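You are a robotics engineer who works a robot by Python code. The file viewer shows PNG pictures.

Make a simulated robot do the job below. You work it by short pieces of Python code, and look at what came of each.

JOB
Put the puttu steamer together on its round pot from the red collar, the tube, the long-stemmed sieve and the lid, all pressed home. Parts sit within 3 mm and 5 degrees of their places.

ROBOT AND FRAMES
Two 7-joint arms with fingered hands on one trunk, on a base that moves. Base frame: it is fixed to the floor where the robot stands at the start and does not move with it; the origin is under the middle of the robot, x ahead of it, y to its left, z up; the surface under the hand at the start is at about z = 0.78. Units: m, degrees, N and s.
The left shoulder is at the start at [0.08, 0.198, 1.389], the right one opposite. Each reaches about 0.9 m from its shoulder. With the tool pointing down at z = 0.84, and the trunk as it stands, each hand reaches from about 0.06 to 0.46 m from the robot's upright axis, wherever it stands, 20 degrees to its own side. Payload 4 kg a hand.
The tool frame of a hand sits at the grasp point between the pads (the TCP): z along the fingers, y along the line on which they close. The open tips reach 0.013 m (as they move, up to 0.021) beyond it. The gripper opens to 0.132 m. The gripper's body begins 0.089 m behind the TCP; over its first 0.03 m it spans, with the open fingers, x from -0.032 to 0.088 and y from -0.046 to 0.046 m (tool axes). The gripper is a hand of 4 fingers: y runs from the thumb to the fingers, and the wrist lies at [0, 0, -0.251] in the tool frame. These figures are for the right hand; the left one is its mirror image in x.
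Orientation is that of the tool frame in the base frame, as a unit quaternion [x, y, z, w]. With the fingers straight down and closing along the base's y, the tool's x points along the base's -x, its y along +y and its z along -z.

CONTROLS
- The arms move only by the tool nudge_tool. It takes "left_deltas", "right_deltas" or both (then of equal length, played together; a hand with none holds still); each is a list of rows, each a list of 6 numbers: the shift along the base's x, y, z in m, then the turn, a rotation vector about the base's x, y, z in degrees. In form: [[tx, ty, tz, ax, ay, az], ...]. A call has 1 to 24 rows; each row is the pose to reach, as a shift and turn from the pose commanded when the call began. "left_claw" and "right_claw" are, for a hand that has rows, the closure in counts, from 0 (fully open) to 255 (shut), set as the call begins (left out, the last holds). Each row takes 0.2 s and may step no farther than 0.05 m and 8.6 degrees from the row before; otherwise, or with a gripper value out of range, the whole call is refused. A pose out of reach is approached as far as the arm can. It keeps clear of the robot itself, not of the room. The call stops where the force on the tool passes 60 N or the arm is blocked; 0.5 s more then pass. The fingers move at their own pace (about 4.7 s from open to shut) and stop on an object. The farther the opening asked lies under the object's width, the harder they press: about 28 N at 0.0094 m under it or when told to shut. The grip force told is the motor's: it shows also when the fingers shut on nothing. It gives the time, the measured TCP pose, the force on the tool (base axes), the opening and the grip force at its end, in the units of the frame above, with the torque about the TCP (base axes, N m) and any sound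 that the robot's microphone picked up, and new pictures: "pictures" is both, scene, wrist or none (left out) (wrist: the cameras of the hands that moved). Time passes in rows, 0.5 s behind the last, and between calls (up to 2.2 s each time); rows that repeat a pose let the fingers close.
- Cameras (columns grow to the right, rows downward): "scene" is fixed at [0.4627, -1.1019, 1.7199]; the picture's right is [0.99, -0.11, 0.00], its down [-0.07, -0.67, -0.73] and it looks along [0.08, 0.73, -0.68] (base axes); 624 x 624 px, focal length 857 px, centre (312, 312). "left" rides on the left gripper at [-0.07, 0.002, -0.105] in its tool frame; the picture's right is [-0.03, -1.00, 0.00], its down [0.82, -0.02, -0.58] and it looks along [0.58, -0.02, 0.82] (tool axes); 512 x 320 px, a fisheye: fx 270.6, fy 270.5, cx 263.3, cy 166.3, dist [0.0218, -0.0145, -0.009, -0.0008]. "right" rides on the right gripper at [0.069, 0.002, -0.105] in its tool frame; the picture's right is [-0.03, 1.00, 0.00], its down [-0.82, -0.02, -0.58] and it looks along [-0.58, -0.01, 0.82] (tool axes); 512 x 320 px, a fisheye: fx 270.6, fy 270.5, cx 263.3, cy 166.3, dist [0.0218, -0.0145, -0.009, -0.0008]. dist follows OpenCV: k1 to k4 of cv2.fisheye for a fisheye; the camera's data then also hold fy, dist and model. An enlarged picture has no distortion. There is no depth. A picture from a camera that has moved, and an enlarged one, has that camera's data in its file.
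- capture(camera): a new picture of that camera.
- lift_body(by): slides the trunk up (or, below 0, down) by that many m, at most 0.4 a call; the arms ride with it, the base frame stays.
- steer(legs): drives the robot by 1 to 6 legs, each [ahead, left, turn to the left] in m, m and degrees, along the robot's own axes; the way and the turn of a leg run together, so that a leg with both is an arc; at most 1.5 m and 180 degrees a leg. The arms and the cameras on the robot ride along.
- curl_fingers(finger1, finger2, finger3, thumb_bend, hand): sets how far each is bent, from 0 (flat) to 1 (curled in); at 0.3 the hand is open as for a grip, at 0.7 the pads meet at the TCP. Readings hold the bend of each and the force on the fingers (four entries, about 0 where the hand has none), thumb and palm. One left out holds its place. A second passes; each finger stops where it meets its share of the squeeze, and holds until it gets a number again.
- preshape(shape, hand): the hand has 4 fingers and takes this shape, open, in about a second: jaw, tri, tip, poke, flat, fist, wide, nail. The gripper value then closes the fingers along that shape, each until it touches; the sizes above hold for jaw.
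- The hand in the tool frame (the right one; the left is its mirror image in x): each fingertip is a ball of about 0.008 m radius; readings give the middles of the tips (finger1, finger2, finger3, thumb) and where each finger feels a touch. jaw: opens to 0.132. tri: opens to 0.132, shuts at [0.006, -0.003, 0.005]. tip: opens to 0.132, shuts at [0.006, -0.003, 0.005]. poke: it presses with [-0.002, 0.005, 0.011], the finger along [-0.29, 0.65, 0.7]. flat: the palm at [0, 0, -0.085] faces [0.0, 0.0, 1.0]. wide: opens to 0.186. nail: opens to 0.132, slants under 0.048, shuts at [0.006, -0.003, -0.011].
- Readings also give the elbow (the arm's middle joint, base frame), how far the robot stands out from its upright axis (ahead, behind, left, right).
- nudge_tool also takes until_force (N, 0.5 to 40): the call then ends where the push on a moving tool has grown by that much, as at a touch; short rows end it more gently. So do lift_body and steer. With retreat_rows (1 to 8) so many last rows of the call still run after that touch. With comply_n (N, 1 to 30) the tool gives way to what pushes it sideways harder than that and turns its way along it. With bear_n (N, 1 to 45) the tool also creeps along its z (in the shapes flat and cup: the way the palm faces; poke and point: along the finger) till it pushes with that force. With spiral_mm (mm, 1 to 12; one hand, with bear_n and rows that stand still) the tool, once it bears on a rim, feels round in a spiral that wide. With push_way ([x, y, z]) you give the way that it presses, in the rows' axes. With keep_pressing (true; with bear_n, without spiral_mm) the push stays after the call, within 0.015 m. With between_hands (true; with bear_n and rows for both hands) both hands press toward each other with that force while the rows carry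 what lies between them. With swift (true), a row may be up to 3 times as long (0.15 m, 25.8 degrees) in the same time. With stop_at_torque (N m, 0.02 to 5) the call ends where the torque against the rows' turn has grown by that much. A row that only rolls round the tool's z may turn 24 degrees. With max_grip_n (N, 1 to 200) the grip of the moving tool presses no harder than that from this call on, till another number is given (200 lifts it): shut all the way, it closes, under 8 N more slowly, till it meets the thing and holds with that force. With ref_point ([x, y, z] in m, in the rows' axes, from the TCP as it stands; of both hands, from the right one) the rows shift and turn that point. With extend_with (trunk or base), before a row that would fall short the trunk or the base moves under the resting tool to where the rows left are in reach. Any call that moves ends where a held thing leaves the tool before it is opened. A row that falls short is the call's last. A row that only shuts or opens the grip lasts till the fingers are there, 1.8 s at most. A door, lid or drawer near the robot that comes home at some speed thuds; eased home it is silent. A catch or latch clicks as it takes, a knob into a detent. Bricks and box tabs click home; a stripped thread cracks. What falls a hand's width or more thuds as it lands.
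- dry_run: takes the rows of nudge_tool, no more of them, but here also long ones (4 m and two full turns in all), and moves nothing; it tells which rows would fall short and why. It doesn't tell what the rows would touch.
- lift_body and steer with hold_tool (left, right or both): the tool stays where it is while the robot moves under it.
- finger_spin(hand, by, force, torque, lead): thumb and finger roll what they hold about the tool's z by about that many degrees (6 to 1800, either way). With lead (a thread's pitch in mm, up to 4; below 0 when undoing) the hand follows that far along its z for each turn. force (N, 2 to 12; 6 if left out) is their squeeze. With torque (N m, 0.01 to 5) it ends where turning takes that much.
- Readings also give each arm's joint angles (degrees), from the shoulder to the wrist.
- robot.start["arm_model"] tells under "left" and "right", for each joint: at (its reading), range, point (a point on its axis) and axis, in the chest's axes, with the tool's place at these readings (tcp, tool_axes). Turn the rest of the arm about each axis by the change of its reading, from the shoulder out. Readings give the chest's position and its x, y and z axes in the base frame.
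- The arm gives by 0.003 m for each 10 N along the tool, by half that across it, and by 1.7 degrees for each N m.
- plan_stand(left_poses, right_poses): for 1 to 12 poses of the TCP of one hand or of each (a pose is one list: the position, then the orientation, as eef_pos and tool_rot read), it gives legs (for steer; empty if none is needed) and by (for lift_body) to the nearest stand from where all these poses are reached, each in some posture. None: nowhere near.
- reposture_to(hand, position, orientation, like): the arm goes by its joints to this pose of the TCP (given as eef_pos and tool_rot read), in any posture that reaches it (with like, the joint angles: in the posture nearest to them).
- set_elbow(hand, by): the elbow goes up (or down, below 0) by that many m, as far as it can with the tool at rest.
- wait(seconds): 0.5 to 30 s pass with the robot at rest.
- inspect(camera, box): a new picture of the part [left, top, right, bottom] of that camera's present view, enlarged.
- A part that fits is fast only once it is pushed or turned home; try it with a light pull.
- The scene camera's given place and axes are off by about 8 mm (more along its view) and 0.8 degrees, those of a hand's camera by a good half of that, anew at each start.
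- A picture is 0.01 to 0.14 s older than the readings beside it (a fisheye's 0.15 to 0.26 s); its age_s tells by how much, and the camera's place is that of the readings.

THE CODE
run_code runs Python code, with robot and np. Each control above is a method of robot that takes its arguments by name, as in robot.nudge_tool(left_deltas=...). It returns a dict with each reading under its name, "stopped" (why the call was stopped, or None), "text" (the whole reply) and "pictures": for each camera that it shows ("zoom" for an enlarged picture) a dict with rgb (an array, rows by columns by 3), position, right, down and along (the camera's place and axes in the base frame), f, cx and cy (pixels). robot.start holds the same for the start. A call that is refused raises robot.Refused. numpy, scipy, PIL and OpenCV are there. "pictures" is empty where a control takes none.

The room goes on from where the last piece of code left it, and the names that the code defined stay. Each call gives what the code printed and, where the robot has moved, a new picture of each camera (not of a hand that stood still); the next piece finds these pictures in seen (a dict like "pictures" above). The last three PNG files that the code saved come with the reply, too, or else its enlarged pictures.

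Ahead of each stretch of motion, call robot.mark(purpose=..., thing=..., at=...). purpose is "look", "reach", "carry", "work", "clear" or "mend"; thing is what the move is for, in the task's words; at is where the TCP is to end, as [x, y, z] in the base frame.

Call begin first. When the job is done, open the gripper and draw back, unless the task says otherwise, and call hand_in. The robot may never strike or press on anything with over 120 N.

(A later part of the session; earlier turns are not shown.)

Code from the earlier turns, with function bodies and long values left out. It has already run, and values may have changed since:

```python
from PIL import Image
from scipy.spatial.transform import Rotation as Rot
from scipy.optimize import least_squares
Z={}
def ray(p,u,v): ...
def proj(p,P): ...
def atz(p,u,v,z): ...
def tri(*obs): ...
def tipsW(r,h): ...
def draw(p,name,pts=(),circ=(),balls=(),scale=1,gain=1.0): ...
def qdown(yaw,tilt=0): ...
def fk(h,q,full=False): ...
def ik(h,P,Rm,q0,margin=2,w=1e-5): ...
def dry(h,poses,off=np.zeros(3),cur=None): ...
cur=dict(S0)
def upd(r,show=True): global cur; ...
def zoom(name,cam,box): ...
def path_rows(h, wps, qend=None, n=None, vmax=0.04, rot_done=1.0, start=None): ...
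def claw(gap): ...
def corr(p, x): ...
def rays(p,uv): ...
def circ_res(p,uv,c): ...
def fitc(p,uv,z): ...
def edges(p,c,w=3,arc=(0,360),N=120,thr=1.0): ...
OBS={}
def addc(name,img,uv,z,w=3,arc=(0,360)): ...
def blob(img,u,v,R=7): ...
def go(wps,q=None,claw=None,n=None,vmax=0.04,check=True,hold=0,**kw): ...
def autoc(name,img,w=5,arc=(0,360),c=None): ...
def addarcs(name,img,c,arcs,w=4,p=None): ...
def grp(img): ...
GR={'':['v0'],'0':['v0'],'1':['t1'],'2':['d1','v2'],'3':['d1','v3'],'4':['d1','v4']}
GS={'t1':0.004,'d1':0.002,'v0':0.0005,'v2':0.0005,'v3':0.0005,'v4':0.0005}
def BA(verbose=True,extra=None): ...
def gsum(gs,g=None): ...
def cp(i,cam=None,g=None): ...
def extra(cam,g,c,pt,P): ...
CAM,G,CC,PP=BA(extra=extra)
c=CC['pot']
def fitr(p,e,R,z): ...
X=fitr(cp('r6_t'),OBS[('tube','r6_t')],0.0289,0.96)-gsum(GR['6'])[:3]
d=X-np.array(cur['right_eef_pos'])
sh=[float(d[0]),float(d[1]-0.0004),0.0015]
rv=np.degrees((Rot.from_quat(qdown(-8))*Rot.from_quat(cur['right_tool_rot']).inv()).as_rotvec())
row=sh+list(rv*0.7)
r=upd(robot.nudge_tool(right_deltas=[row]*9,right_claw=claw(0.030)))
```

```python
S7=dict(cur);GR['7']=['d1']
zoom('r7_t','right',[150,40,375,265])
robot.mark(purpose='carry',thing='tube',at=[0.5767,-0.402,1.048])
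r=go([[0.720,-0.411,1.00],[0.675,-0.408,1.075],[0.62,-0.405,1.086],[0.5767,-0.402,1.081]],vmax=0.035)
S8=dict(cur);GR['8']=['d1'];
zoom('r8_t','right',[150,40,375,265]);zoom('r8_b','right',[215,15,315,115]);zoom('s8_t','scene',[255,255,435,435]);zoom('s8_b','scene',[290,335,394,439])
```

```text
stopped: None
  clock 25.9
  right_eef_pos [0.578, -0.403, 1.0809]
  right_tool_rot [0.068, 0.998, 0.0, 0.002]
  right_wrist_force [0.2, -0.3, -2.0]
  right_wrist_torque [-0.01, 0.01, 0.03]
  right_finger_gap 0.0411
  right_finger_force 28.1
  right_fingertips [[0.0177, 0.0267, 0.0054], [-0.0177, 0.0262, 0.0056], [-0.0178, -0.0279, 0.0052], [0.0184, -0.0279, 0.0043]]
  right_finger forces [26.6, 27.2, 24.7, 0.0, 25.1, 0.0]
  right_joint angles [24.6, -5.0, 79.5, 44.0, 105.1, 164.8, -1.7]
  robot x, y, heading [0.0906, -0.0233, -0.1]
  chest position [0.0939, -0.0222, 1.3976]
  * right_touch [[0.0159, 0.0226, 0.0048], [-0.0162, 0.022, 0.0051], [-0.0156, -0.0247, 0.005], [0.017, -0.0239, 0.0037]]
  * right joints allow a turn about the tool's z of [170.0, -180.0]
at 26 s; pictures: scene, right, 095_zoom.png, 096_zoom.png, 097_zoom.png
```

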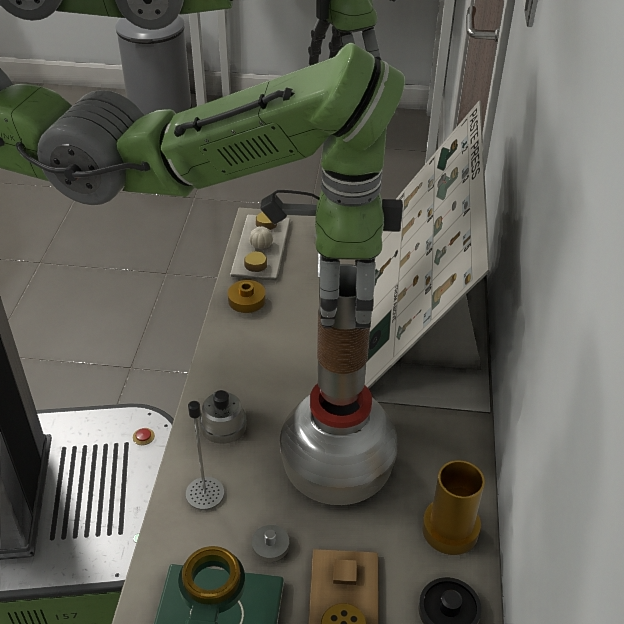

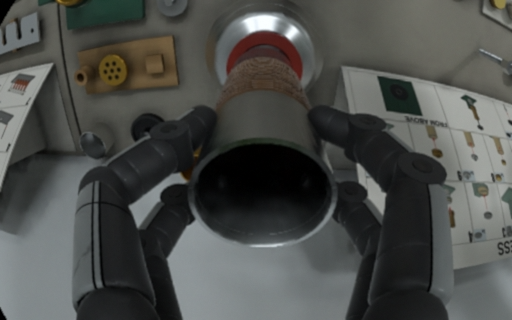

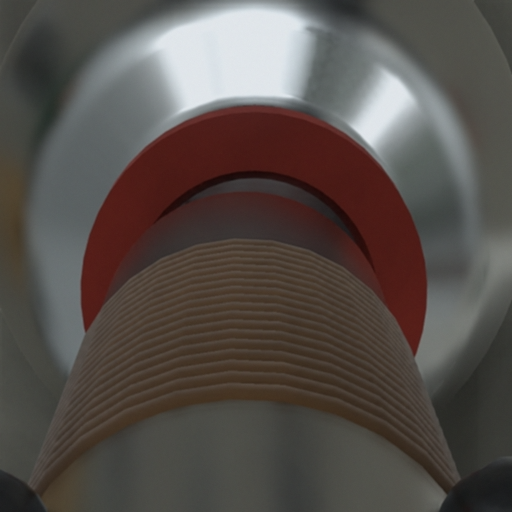

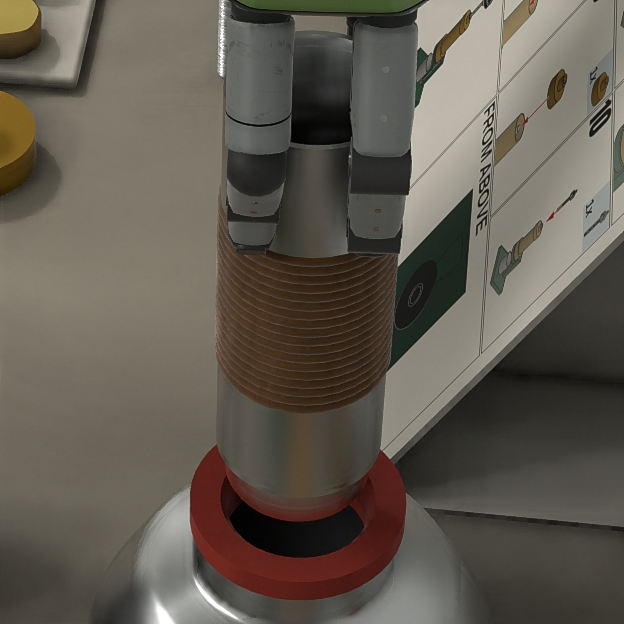

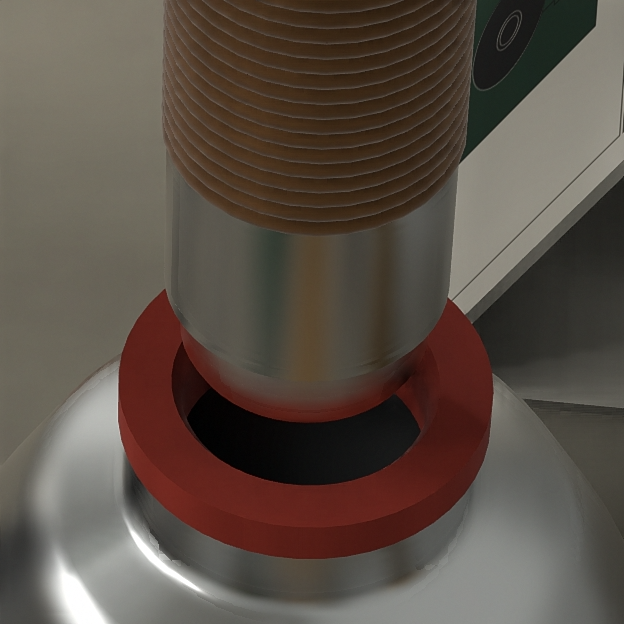

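```python
def meas(img,uv,z,arcs,w=3):
    p=cp(img);c=fitc(p,uv,z)
    for ww in (w,2):
        e=np.vstack([x for x in [edges(p,c,ww,a,N=int((a[1]-a[0])/2)) for a in arcs] if len(x)]);c=fitc(p,e,z)
    print(img,c,len(e),round(float(circ_res(p,e,c).std()),2));return c,e
ca,_=meas('r8_b',[(81,285),(427,285),(255,110),(130,170)],0.9175,[(75,150),(210,285)])
cb,eb=meas('r8_b',[(105,298),(160,222),(245,191),(330,222),(383,298)],0.950,[(110,235)],w=4)
cs,es=meas('s8_b',[(183,340),(225,396),(313,422),(390,396)],0.933,[(190,310)],w=4)
print('ref',meas('r7_t',[(205,77),(260,48),(315,79)],0.80,[(120,225)],w=4)[0])
ct=np.array([0.5774,-0.4035,0])
draw(cp('s8_b'),'a.png',circ=[(ct+[0,0,0.933],0.0255),(ct+[0,0,0.951],0.0289),(ct+[0,0,0.99],0.030)],gain=1.5)
draw(cp('r8_b'),'b.png',circ=[(ca[:3],ca[3]),(cb[:3],cb[3])],gain=1.5)
Image.fromarray(np.hstack([Z['r7_t']['rgb'],Z['r8_t']['rgb']])).save('c.png')
```

```text
r8_b [ 0.5771 -0.4023  0.9175  0.0388] 61 0.66
r8_b [ 0.5766 -0.4038  0.95    0.0293] 61 0.37
s8_b [ 0.5755 -0.4018  0.933   0.0244] 60 0.37
r7_t [ 0.72   -0.4055  0.8     0.0209] 3 0.0
ref [ 0.72   -0.4055  0.8     0.0209]
at 26 s; pictures: a.png, b.png, c.png
```

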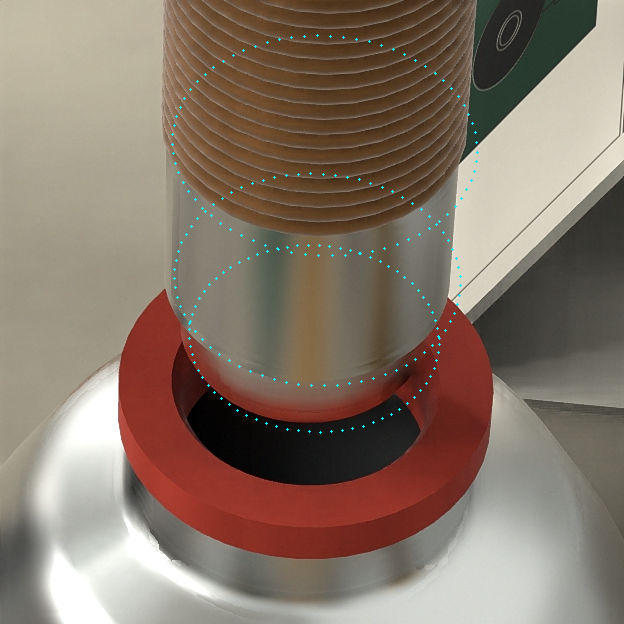

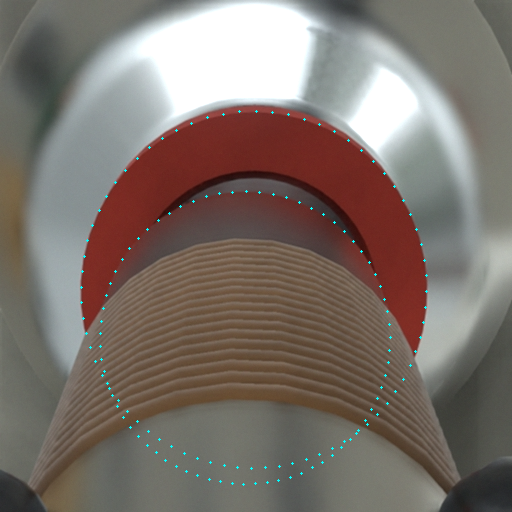

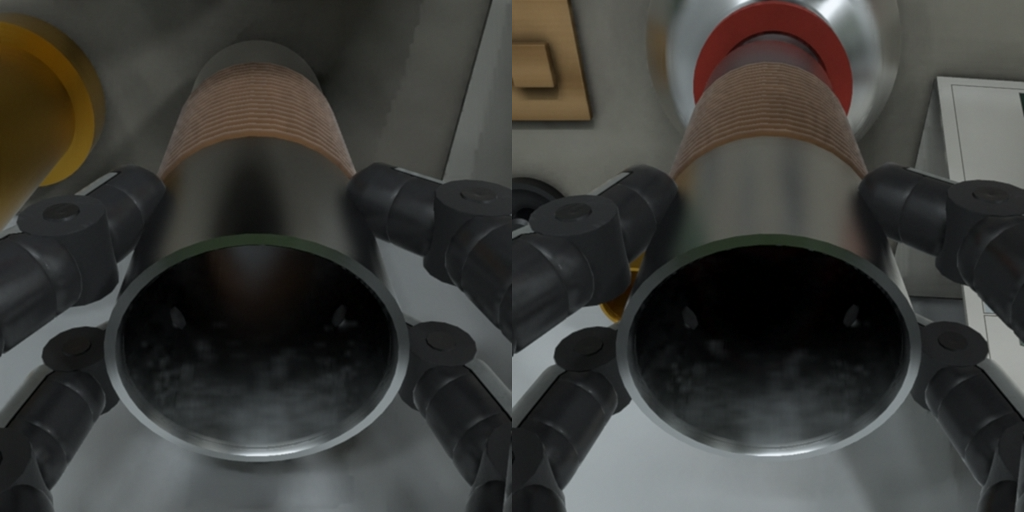

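```python
dx,dy=0.0004,0.0014
rows=[[dx,dy,-z,0,0,0] for z in (0.005,0.010,0.015,0.019,0.023,0.027,0.030,0.033,0.035,0.037,0.039,0.041)]
r=upd(robot.nudge_tool(right_deltas=rows,until_force=10))
```

```text
stopped: stopped in row 12 (right hand): the force on the tool changed by as much as was asked; the commanded pose now lies on the row's line, as far along as the tool got
  clock 29.0
  right_eef_pos [0.5775, -0.4011, 1.046]
  right_tool_rot [0.068, 0.998, -0.001, 0.003]
  right_wrist_force [-0.1, -1.2, 0.0]
  right_wrist_torque [0.02, 0.01, 0.01]
  right_finger_gap 0.0413
  right_finger_force 28.3
  right_fingertips [[0.0177, 0.0267, 0.0054], [-0.0177, 0.0262, 0.0056], [-0.0178, -0.0279, 0.0052], [0.0179, -0.0285, 0.0041]]
  right_finger forces [27.6, 29.0, 28.4, 0.0, 29.6, 0.0]
  right_joint angles [24.2, -6.8, 75.3, 46.1, 117.0, 151.6, 10.6]
  robot x, y, heading [0.0906, -0.0233, -0.1]
  chest position [0.0942, -0.0215, 1.3995]
  * right_touch [[0.0162, 0.0223, 0.0048], [-0.0166, 0.0221, 0.0048], [-0.0148, -0.0237, 0.0043], [0.016, -0.0254, 0.0043]]
  * right joints allow a turn about the tool's z of [170.0, -190.0]
  * heard snap
  * stopped in row 12 (right hand) the force on the tool changed by as much as was asked; the commanded pose now lies on the row's line, as far along as the tool got
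at 29 s; pictures: scene, right
```

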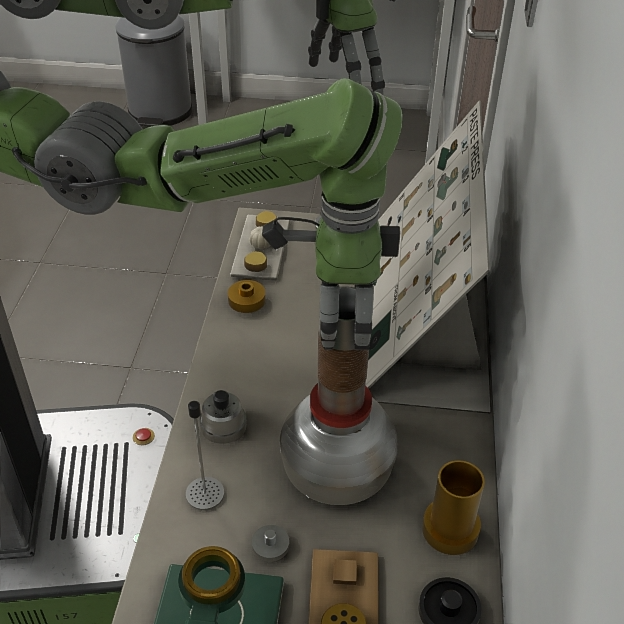

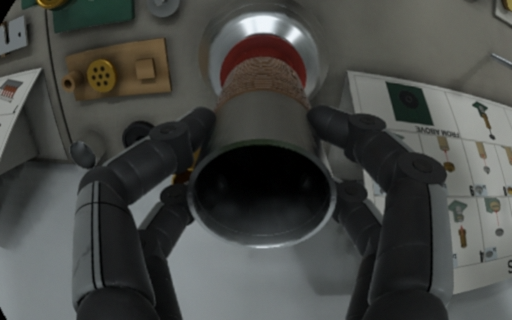

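```python
robot.mark(purpose='work',thing='tube',at=[0.5775,-0.4011,1.047])
r=upd(robot.nudge_tool(right_deltas=[[0,0,z,0,0,0] for z in (0.0025,0.0025,0.0025)]))
zoom('s9_b','scene',[290,345,394,449])
```

```text
stopped: None
  clock 30.1
  right_eef_pos [0.5772, -0.4008, 1.0464]
  right_tool_rot [0.068, 0.998, -0.001, 0.003]
  right_wrist_force [0.8, -0.8, -4.7]
  right_wrist_torque [0.03, 0.03, 0.01]
  right_finger_gap 0.0412
  right_finger_force 28.2
  right_fingertips [[0.0177, 0.0267, 0.0054], [-0.0177, 0.0262, 0.0056], [-0.0178, -0.0279, 0.0052], [0.0179, -0.0285, 0.0041]]
  right_finger forces [27.7, 28.9, 27.9, 0.0, 29.3, 0.1]
  right_joint angles [24.3, -7.1, 75.6, 46.1, 116.8, 151.8, 10.4]
  robot x, y, heading [0.0906, -0.0232, -0.1]
  chest position [0.0945, -0.0219, 1.3998]
  * left_mean force [0.18, 0.01, -0.09]
  * right_mean force [-0.07, -0.49, -4.42]
  * right_touch [[0.0157, 0.0232, 0.0056], [-0.016, 0.0223, 0.0051], [-0.016, -0.0241, 0.0051], [0.0161, -0.0257, 0.0052]]
  * right joints allow a turn about the tool's z of [170.0, -190.0]
at 30 s; pictures: scene, 102_zoom.png
```

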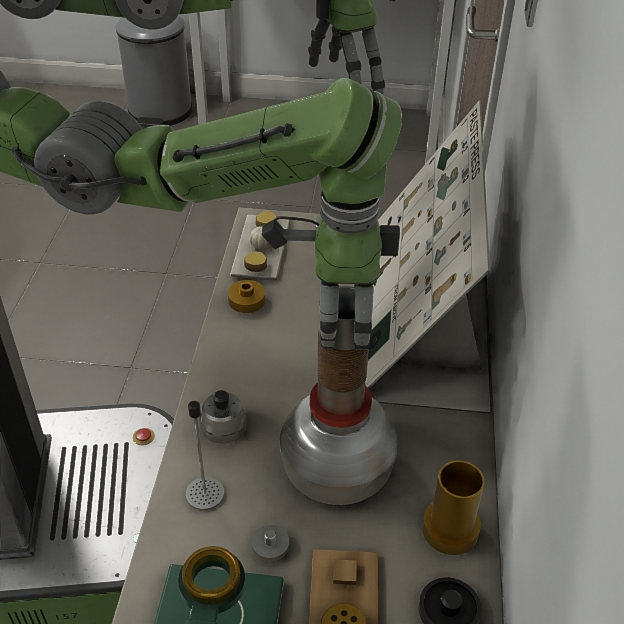

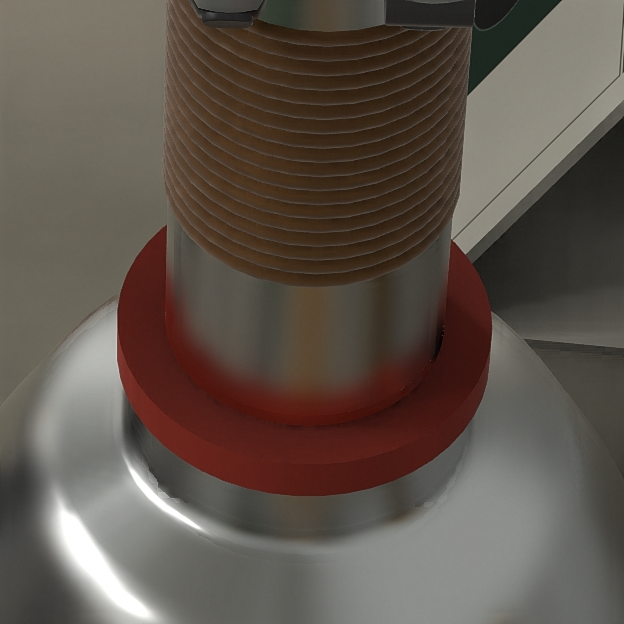

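```python
off=np.array([-0.119,0.017,0.03]);q=qdown(-8)
chk=[([0.458,-0.384,1.076],q),([0.416,-0.434,1.03],q),([0.416,-0.434,0.988],q),([0.416,-0.434,1.0],q),([0.47,-0.44,1.1],q),([0.53,-0.44,1.25],q),([0.594,-0.404,1.27],q),([0.594,-0.404,1.08],q),([0.594,-0.404,1.12],q),([0.48,-0.35,1.08],q),([0.426,-0.3185,0.9],q),([0.426,-0.3185,0.80],q),([0.43,-0.3185,0.95],q),([0.5,-0.36,1.11],q),([0.577,-0.402,1.13],q)]
d=robot.dry_run(right_deltas=dry('right',chk,off,cur));print(d['text'])
if 'every row' in d['text']:
    robot.mark(purpose='clear',thing='tube',at=[0.458,-0.384,1.047])
    r=upd(robot.nudge_tool(right_deltas=[[0,0,0,0,0,0]],right_claw=claw(0.080)),show=False)
    print(r['right_finger_gap'],r['right_finger forces'],r['right_fingertips'])
    if r['right_finger_gap']>0.074:
        r=upd(robot.steer(legs=[[-0.119,0.017,0]]))
```

```text
every row is in reach
right fingertips at the last pose, as now bent (base frame): [[0.682, -0.389, 1.097], [0.718, -0.396, 1.097], [0.71, -0.449, 1.097], [0.675, -0.444, 1.098]]
0.0792 [0.0, 0.0, 0.0, 0.1, 0.1, 0.1] [[0.0185, 0.0468, 0.0048], [-0.0179, 0.0478, 0.006], [-0.0174, -0.0478, 0.0054], [0.0179, -0.0493, 0.0054]]
stopped: None
  clock 33.3
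  right_eef_pos [0.4546, -0.3822, 1.0486]
  right_tool_rot [0.071, 0.997, 0.0, 0.005]
  right_wrist_force [-0.6, -0.1, -0.3]
  right_wrist_torque [-0.01, 0.01, 0.0]
  right_finger_gap 0.0793
  right_finger_force 0.0
  right_fingertips [[0.0185, 0.0482, 0.0048], [-0.0179, 0.0478, 0.006], [-0.0177, -0.0479, 0.0058], [0.0179, -0.0493, 0.0054]]
  right_finger forces [0.0, 0.0, 0.0, 0.0, 0.0, 0.1]
  right_joint angles [24.2, -6.7, 75.5, 45.9, 116.8, 151.8, 10.5]
  robot x, y, heading [-0.0297, -0.0031, -0.1]
  chest position [-0.0307, -0.0029, 1.3988]
at 33 s; pictures: scene, right, left
```

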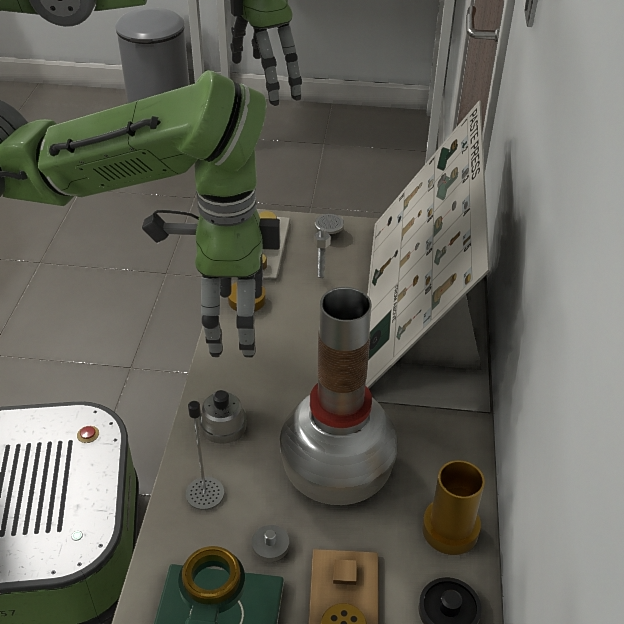

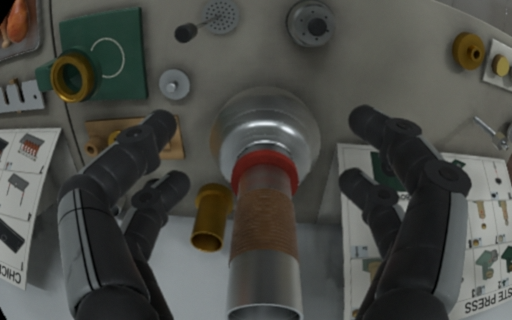

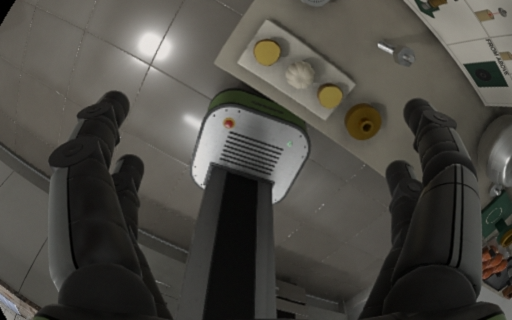

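```python
S10=dict(cur)
zoom('s10_t','scene',[295,255,399,359]);zoom('s10_c','scene',[290,345,394,449])
autoc('ttop','s10_t',c=np.array([0.5763,-0.402,1.075,0.0289]),w=4)
print(fitc(cp('s10_t'),OBS[('ttop','s10_t')],1.075))
draw(cp('s10_t'),'a.png',circ=[([0.5763,-0.402,1.075],0.0289)],gain=1.3)
robot.mark(purpose='reach',thing='long-stemmed sieve',at=[0.4162,-0.4343,0.958])
r=go([[0.418,-0.429,1.0],[0.4135,-0.4343,0.959]],qdown(-8),claw=claw(0.036),n=6)
```

```text
ttop s10_t [ 0.5755 -0.3992  1.075   0.029 ] 34 0.85
[ 0.5762 -0.402   1.075   0.0289]
stopped: None
  clock 35.5
  right_eef_pos [0.4167, -0.4329, 0.9579]
  right_tool_rot [0.068, 0.998, -0.001, -0.002]
  right_wrist_force [0.3, 0.1, 0.4]
  right_wrist_torque [0.01, 0.0, -0.02]
  right_finger_gap 0.0363
  right_finger_force 0.1
  right_fingertips [[0.0177, 0.0263, 0.0046], [-0.0183, 0.0255, 0.0054], [-0.0176, -0.0257, 0.0052], [0.018, -0.0262, 0.0061]]
  right_finger forces [0.0, 0.0, 0.0, 0.0, 0.1, 0.0]
  right_joint angles [32.7, -10.2, 64.4, 51.0, 130.7, 133.2, 15.9]
  robot x, y, heading [-0.0292, -0.0031, -0.1]
  chest position [-0.0255, -0.0044, 1.3988]
  * right joints allow a turn about the tool's z of [180.0, -200.0]
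at 36 s; pictures: scene, right, left, a.png
```

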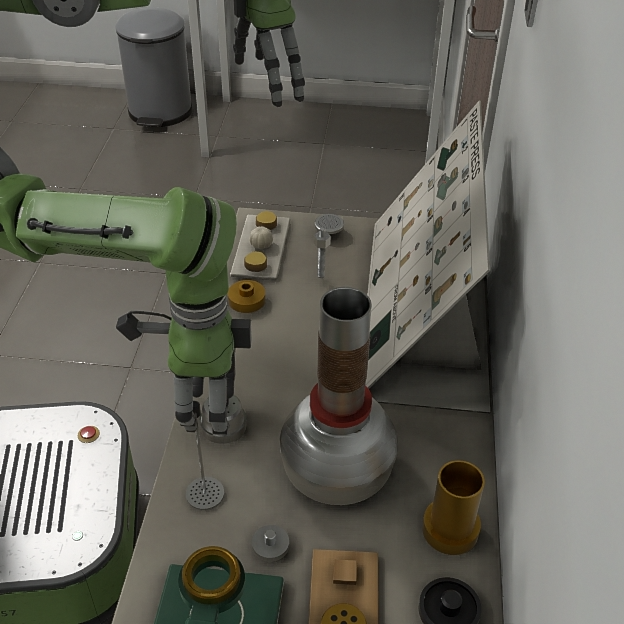

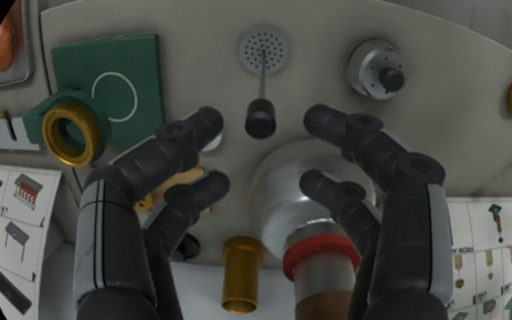

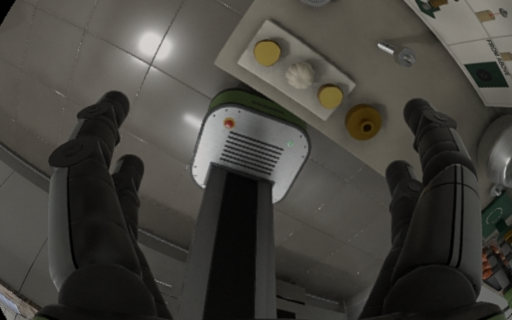

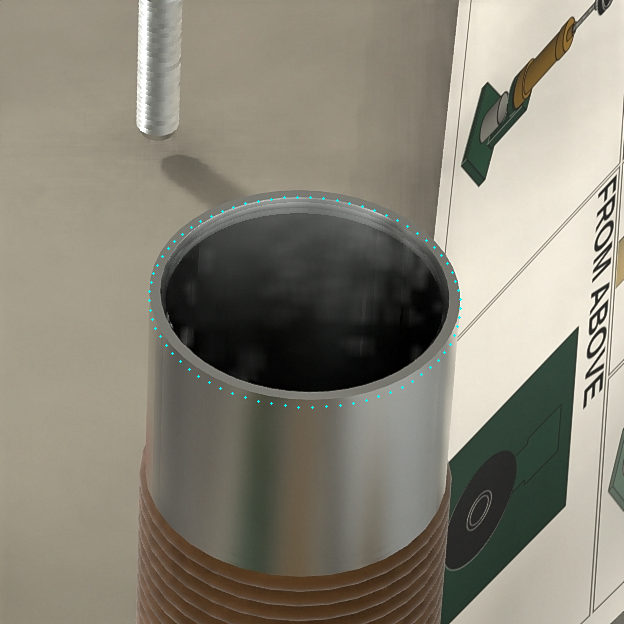

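```python
S11=dict(cur);GR['11']=['d2','v11'];GS['d2']=0.002;GS['v11']=0.0006
zoom('r11_k','right',[185,15,345,175]);zoom('s11_k','scene',[150,365,260,475]);zoom('r11_lid','right',[335,30,415,110])
addc('ttop','s10_t',[(149,294),(460,296),(303,190),(306,400)],1.077)
print(fitc(cp('s10_t'),OBS[('ttop','s10_t')],1.077))
autoc('cfin','s10_c',c=CC['pot']+[0,0,0.01,0.003]);print(fitc(cp('s10_c'),OBS.pop(('cfin','s10_c')),0.9175))
st=PP['st'];T=tipsW(cur,'right');print(T[[0,3]].mean(0),st)
draw(cp('r11_k'),'a.png',circ=[(st,0.005),(st-[0,0,0.02],0.0068),(CC['disc'][:3],0.025)],pts=[T[[0,3]].mean(0)],balls=[(x,0.008) for x in T],gain=2,scale=2)
draw(cp('s11_k'),'b.png',circ=[(st-[0,0,0.02],0.0068)],pts=[T[[0,3]].mean(0)],balls=[(x,0.008) for x in T],gain=1.7)
```

```text
ttop s10_t [ 0.5755 -0.3995  1.077   0.029 ] 108 0.63
[ 0.5762 -0.4021  1.077   0.0288]
cfin s10_c [ 0.5737 -0.3992  0.9175  0.0389] 71 0.81
[ 0.5763 -0.4019  0.9175  0.0387]
[ 0.399  -0.4304  0.9526] [ 0.3984 -0.4318  0.9617]
at 36 s; pictures: a.png, b.png
```

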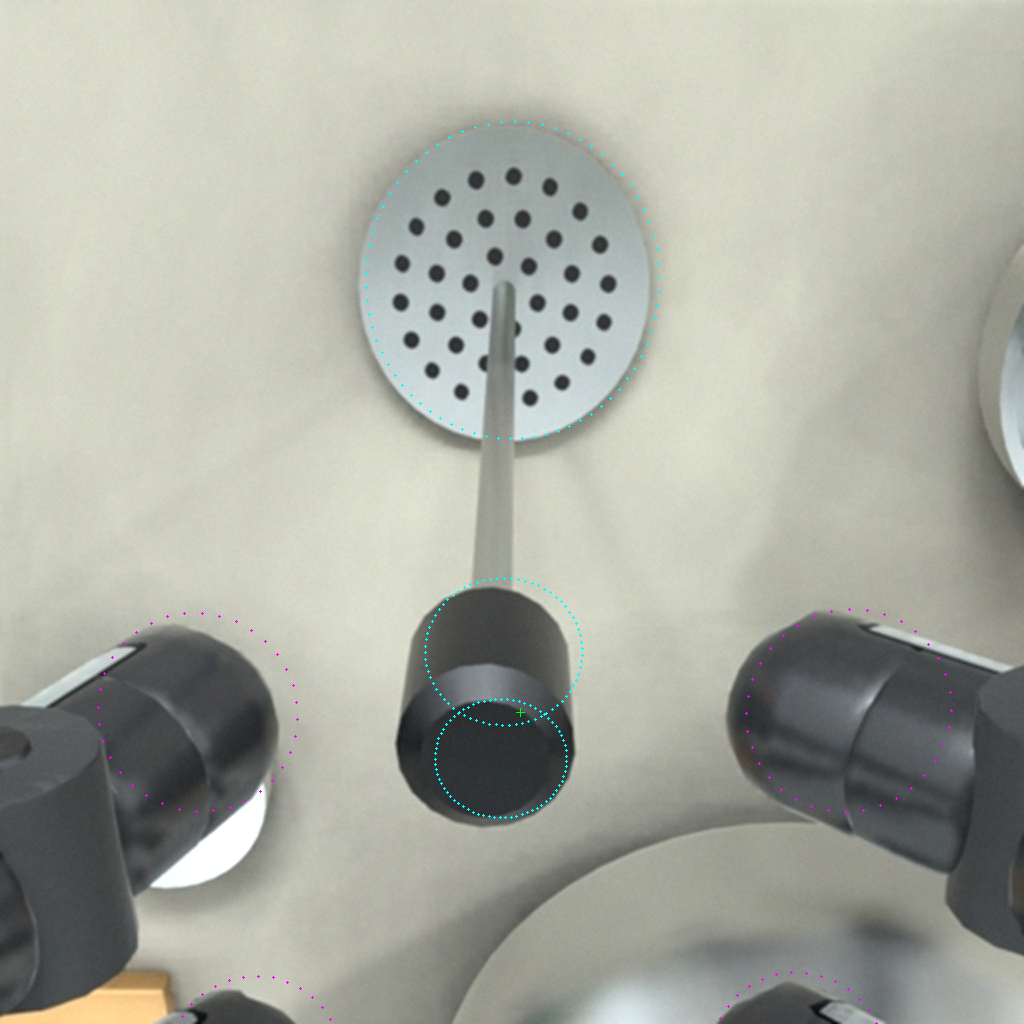

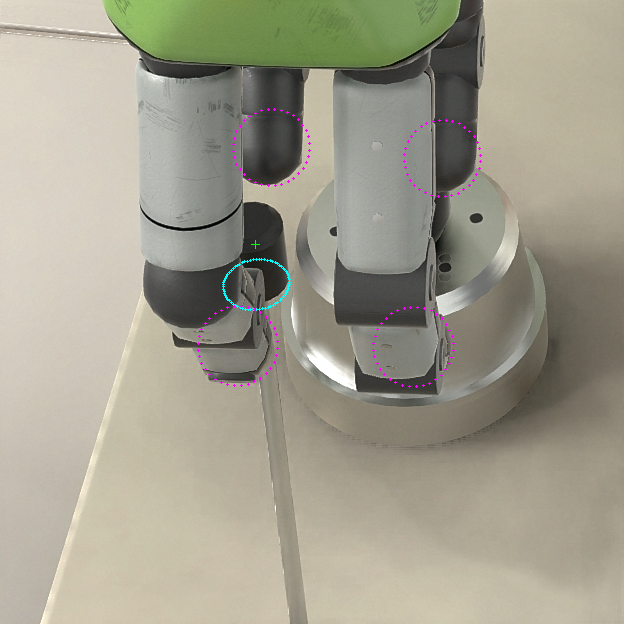

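```python
row=[-0.0008,-0.0012,0,0,0,0]
r=upd(robot.nudge_tool(right_deltas=[row]*6,right_claw=255,max_grip_n=15))
S12=dict(cur);GR['12']=['d2']
zoom('r12_k','right',[185,15,345,175])
```

```text
stopped: None
  clock 37.2
  right_eef_pos [0.4158, -0.4359, 0.9572]
  right_tool_rot [0.068, 0.998, -0.001, -0.002]
  right_wrist_force [-0.1, 0.0, 0.6]
  right_wrist_torque [0.0, -0.03, -0.02]
  right_finger_gap 0.0053
  right_finger_force 13.9
  right_fingertips [[0.0178, 0.0153, 0.0037], [-0.0184, 0.0068, 0.005], [-0.0182, -0.0066, 0.0048], [0.0181, -0.0122, 0.0059]]
  right_finger forces [1.0, 0.0, 0.1, 0.0, 1.0, 0.0]
  right_joint angles [32.9, -10.1, 64.5, 50.9, 130.6, 133.3, 15.7]
  robot x, y, heading [-0.0292, -0.0031, -0.1]
  chest position [-0.0253, -0.0045, 1.3988]
  * left_mean force [0.24, 0.11, 0.05]
  * right_mean force [0.03, -0.11, 0.08]
  * right_touch [[0.0181, 0.0078, 0.0051], None, None, [0.0178, -0.0045, 0.0064]]
  * right joints allow a turn about the tool's z of [180.0, -200.0]
at 37 s; pictures: scene, right, 117_zoom.png
```

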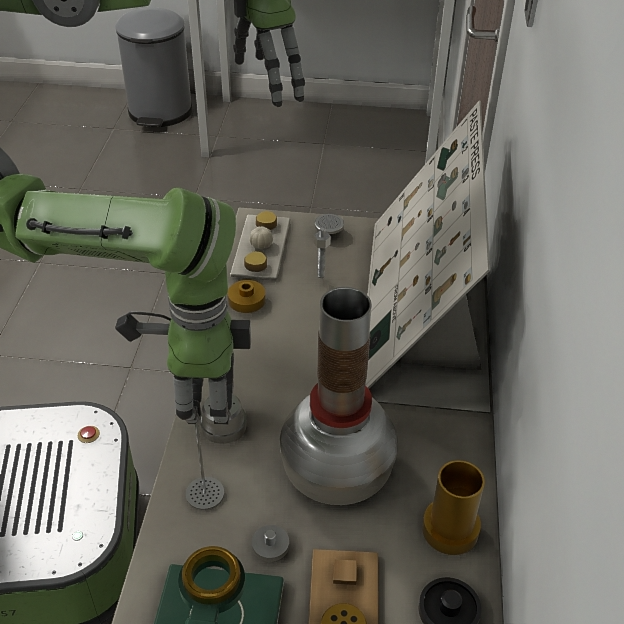

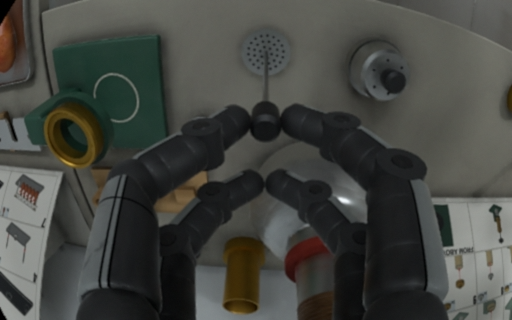

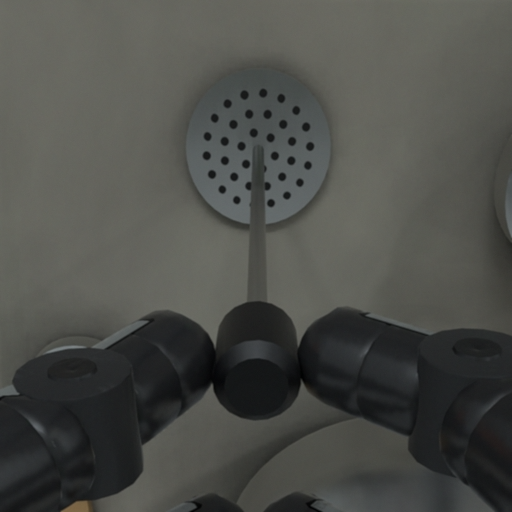

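```python
r=upd(robot.wait(seconds=0.5))
```

```text
stopped: None
  clock 37.7
  right_eef_pos [0.4157, -0.4359, 0.9572]
  right_tool_rot [0.068, 0.998, -0.001, -0.002]
  right_wrist_force [-0.2, 0.5, -0.2]
  right_wrist_torque [-0.01, -0.02, -0.02]
  right_finger_gap 0.0059
  right_finger_force 15.3
  right_fingertips [[0.018, 0.0141, 0.0047], [-0.0186, 0.0049, 0.0038], [-0.0179, -0.005, 0.0041], [0.0182, -0.0095, 0.0054]]
  right_finger forces [13.5, 0.1, 0.0, 0.1, 13.5, 0.0]
  right_joint angles [32.9, -10.2, 64.5, 51.0, 130.7, 133.3, 15.7]
  robot x, y, heading [-0.0292, -0.0031, -0.1]
  chest position [-0.0254, -0.0045, 1.3988]
  * left_mean force [-0.12, -0.13, -0.19]
  * right_mean force [-0.25, -0.26, -0.04]
  * right_touch [[0.0185, 0.0089, 0.0045], None, None, [0.0178, -0.0048, 0.0052]]
at 38 s; pictures: scene
```

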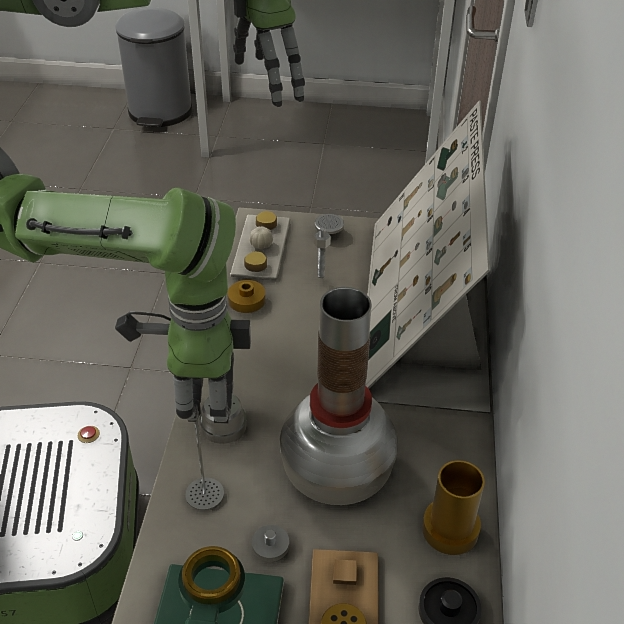

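```python
zoom('r12_k','right',[185,15,345,175])
wps=[[0.418,-0.437,1.0],[0.47,-0.455,1.12],[0.525,-0.46,1.24],[0.56,-0.435,1.268],[0.5937,-0.4066,1.265]]
rr=path_rows('right',wps,vmax=0.03);P=np.array(rr)[:,:3]+cur['right_eef_pos']
print(np.c_[P,np.linalg.norm(P[:,:2]-[0.5937,-0.4066],axis=1),P[:,2]-0.175])
robot.mark(purpose='carry',thing='long-stemmed sieve',at=[0.5937,-0.4066,1.095])
r=go(wps,vmax=0.03)
if r:
    S13=dict(cur);GR['13']=['d2']
    zoom('r13_k','right',[185,15,345,175]);zoom('r13_b','right',[222,8,308,94]);zoom('s13_t','scene',[295,255,399,359])
```

```text
[[ 0.4159 -0.436   0.9669  0.1803  0.7919]
 [ 0.4169 -0.4365  0.9862  0.1793  0.8112]
 [ 0.4204 -0.4381  1.0149  0.1762  0.8399]
 [ 0.4296 -0.442   1.042   0.1679  0.867 ]
 [ 0.4423 -0.447   1.0676  0.1567  0.8926]
 [ 0.4561 -0.4517  1.0926  0.1448  0.9176]
 [ 0.4692 -0.4549  1.1183  0.1335  0.9433]
 [ 0.4803 -0.4565  1.145   0.1239  0.97  ]
 [ 0.4906 -0.4579  1.1721  0.1152  0.9971]
 [ 0.5015 -0.4591  1.1989  0.1061  1.0239]
 [ 0.5145 -0.4598  1.2248  0.0954  1.0498]
 [ 0.5316 -0.458   1.2479  0.0806  1.0729]
 [ 0.5499 -0.4436  1.2648  0.0573  1.0898]
 [ 0.5719 -0.4255  1.2679  0.0288  1.0929]
 [ 0.5866 -0.4129  1.2665  0.0095  1.0915]
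 [ 0.5937 -0.4066  1.265   0.      1.09  ]]
right hand would fall short: row 13 (row 13: joint 4, 6 at its end (1 is at the shoulder); short by 0.01 m and 0.0 degrees; another posture of the arm reaches the last pose; with extend_with the robot looks for a place from which the rows are in reach)
right fingertips at the last pose, as now bent (base frame): [[0.578, -0.391, 1.261], [0.612, -0.405, 1.262], [0.611, -0.415, 1.262], [0.575, -0.415, 1.261]]
at 38 s; pictures: scene, 121_zoom.png
```

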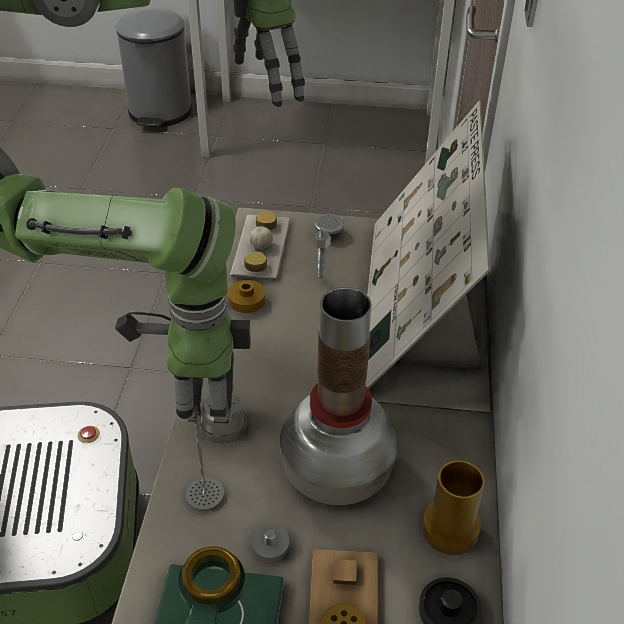

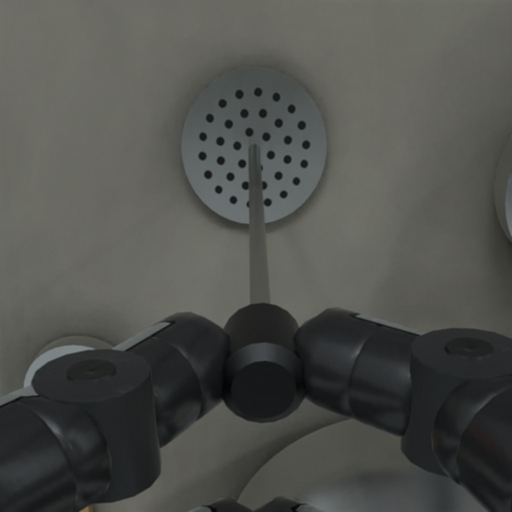

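```python
robot.mark(purpose='carry',thing='long-stemmed sieve',at=[0.5937,-0.4056,1.095])
r=upd(robot.lift_body(by=0.028))
if r['right_finger forces'][0]>8 and not r['stopped']:
    wps=[[0.424,-0.44,1.03],[0.47,-0.46,1.13],[0.527,-0.467,1.245],[0.562,-0.438,1.270],[0.5937,-0.4054,1.265]]
    r=go(wps,vmax=0.03)
    if r:
        S13=dict(cur);GR['13']=['d2']
        zoom('r13_k','right',[185,15,345,175]);zoom('r13_b','right',[222,8,308,94]);zoom('s13_t','scene',[295,255,399,359])
```

```text
stopped: None
  clock 38.7
  right_eef_pos [0.4166, -0.4362, 0.9863]
  right_tool_rot [0.068, 0.998, -0.001, -0.002]
  right_wrist_force [-1.4, 0.6, -1.1]
  right_wrist_torque [0.04, 0.01, 0.03]
  right_finger_gap 0.0059
  right_finger_force 15.4
  right_fingertips [[0.018, 0.0141, 0.0047], [-0.0186, 0.0049, 0.0038], [-0.0179, -0.005, 0.0041], [0.0182, -0.0095, 0.0054]]
  right_finger forces [14.0, 0.0, 0.0, 0.0, 13.9, 0.0]
  right_joint angles [32.9, -10.2, 64.7, 50.9, 130.7, 133.3, 15.7]
  robot x, y, heading [-0.0292, -0.0031, -0.1]
  chest position [-0.0246, -0.0048, 1.4265]
  * right_touch [[0.0173, 0.0085, 0.0054], None, None, [0.0183, -0.0046, 0.0048]]
stopped: None
  clock 42.1
  right_eef_pos [0.5944, -0.4065, 1.2646]
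  right_tool_rot [0.068, 0.998, -0.001, -0.003]
  right_wrist_force [0.1, -0.2, -0.9]
  right_wrist_torque [0.02, 0.04, 0.05]
  right_finger_gap 0.0059
  right_finger_force 15.9
  right_fingertips [[0.018, 0.0141, 0.0047], [-0.0186, 0.0049, 0.0038], [-0.0179, -0.005, 0.0041], [0.0182, -0.0095, 0.0054]]
  right_finger forces [14.0, 0.1, 0.0, 0.0, 14.0, 0.1]
  right_joint angles [20.8, 53.9, 51.9, 11.2, 109.4, 159.8, 6.5]
  robot x, y, heading [-0.0292, -0.0031, -0.1]
  chest position [-0.0243, -0.0049, 1.432]
  * right_touch [[0.0177, 0.0094, 0.0051], None, None, [0.0179, -0.0045, 0.0047]]
  * right joints allow a turn about the tool's z of [170.0, -180.0]
at 42 s; pictures: scene, right, left, 127_zoom.png, 128_zoom.png, 129_zoom.png
```

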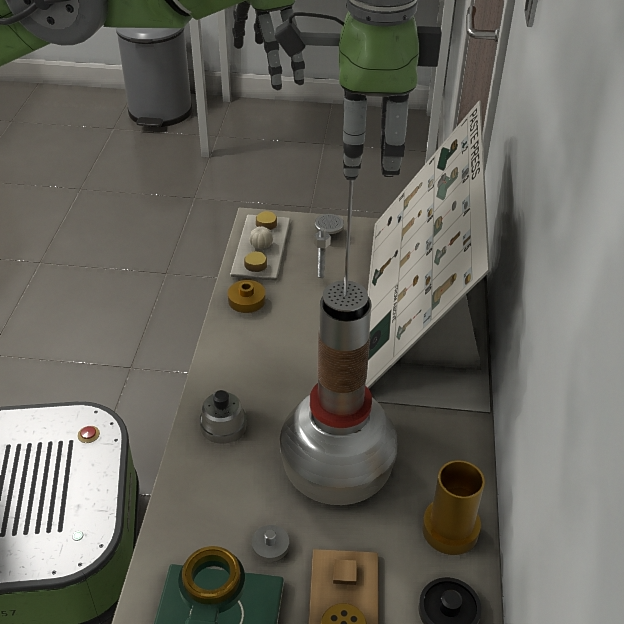

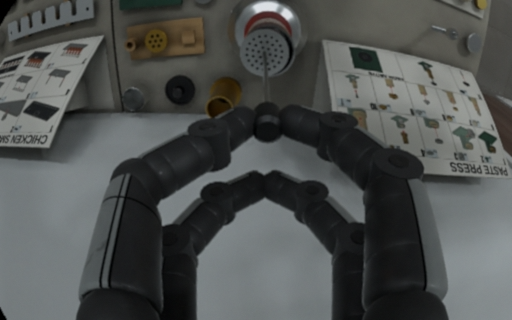

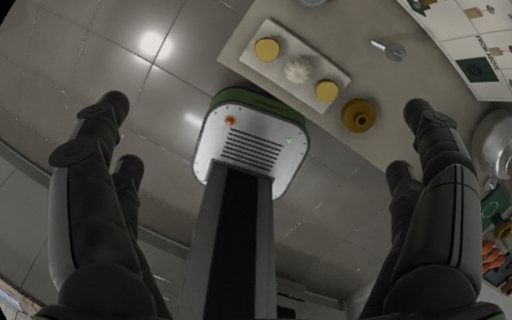

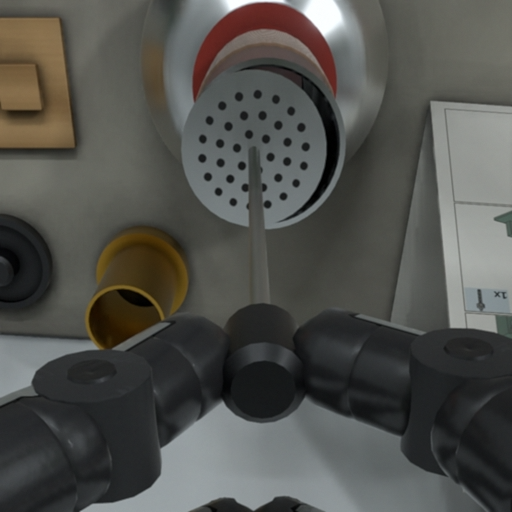

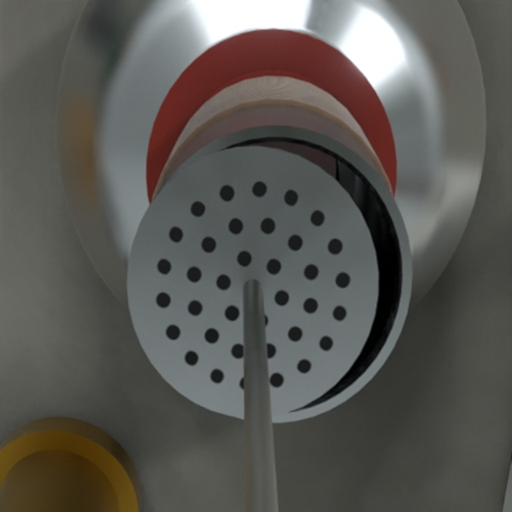

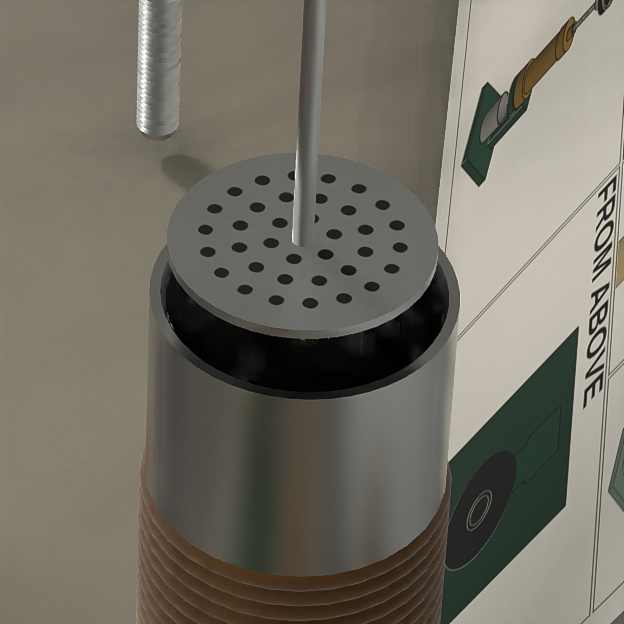

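```python
cm,em=meas('r13_b',[(190,158),(275,126),(360,160),(412,275),(370,380),(290,421)],1.077,[(-10,205)])
cd,ed=meas('r13_b',[(127,282),(255,146),(379,282),(240,417),(160,375)],1.0945,[(0,360)])
cs,es=meas('s13_t',[(167,240),(438,240),(303,331),(270,156)],1.0945,[(0,360)])
dv=cm[:3]-np.array([0.5762,-0.4021,1.077]);print('view offset',dv)
pr=cp('r13_b');pr['position']=pr['position']-dv
s=least_squares(lambda c:np.r_[circ_res(pr,ed,c),circ_res(cp('s13_t'),es,c)],cd,loss='soft_l1',f_scale=0.4,x_scale=1e-3)
print('disc',s.x,'to go',np.array([0.5762,-0.4021,1.077])-s.x[:3])
knob=np.array(cur['right_eef_pos'])+Rot.from_quat(cur['right_tool_rot']).apply([0.018,0.0022,0.005])-dv;print('knob',knob,'lean deg',np.degrees((knob-s.x[:3])[:2]/0.165))
pk=cp('r13_k');pk['position']=pk['position']-dv;print(atz(pk,264,388,1.2695))
draw(pr,'a.png',circ=[(s.x[:3],s.x[3]),([0.5762,-0.4021,1.077],0.0288),([0.5762,-0.4021,1.077],0.0266),([0.5763,-0.402,0.9175],0.0387)],gain=1.4,scale=2)
```

```text
r13_b [ 0.5798 -0.3998  1.077   0.0288] 103 0.3
r13_b [ 0.577  -0.4037  1.0945  0.0249] 157 0.46
s13_t [ 0.5744 -0.4069  1.0945  0.0246] 159 0.74
view offset [0.0036 0.0023 0.    ]
disc [ 0.5739 -0.406   1.0936  0.0249] to go [ 0.0023  0.0039 -0.0166]
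knob [ 0.5733 -0.4041  1.2597] lean deg [-0.2244  0.6336]
[ 0.5727 -0.4025  1.2695]
at 42 s; pictures: a.png
```

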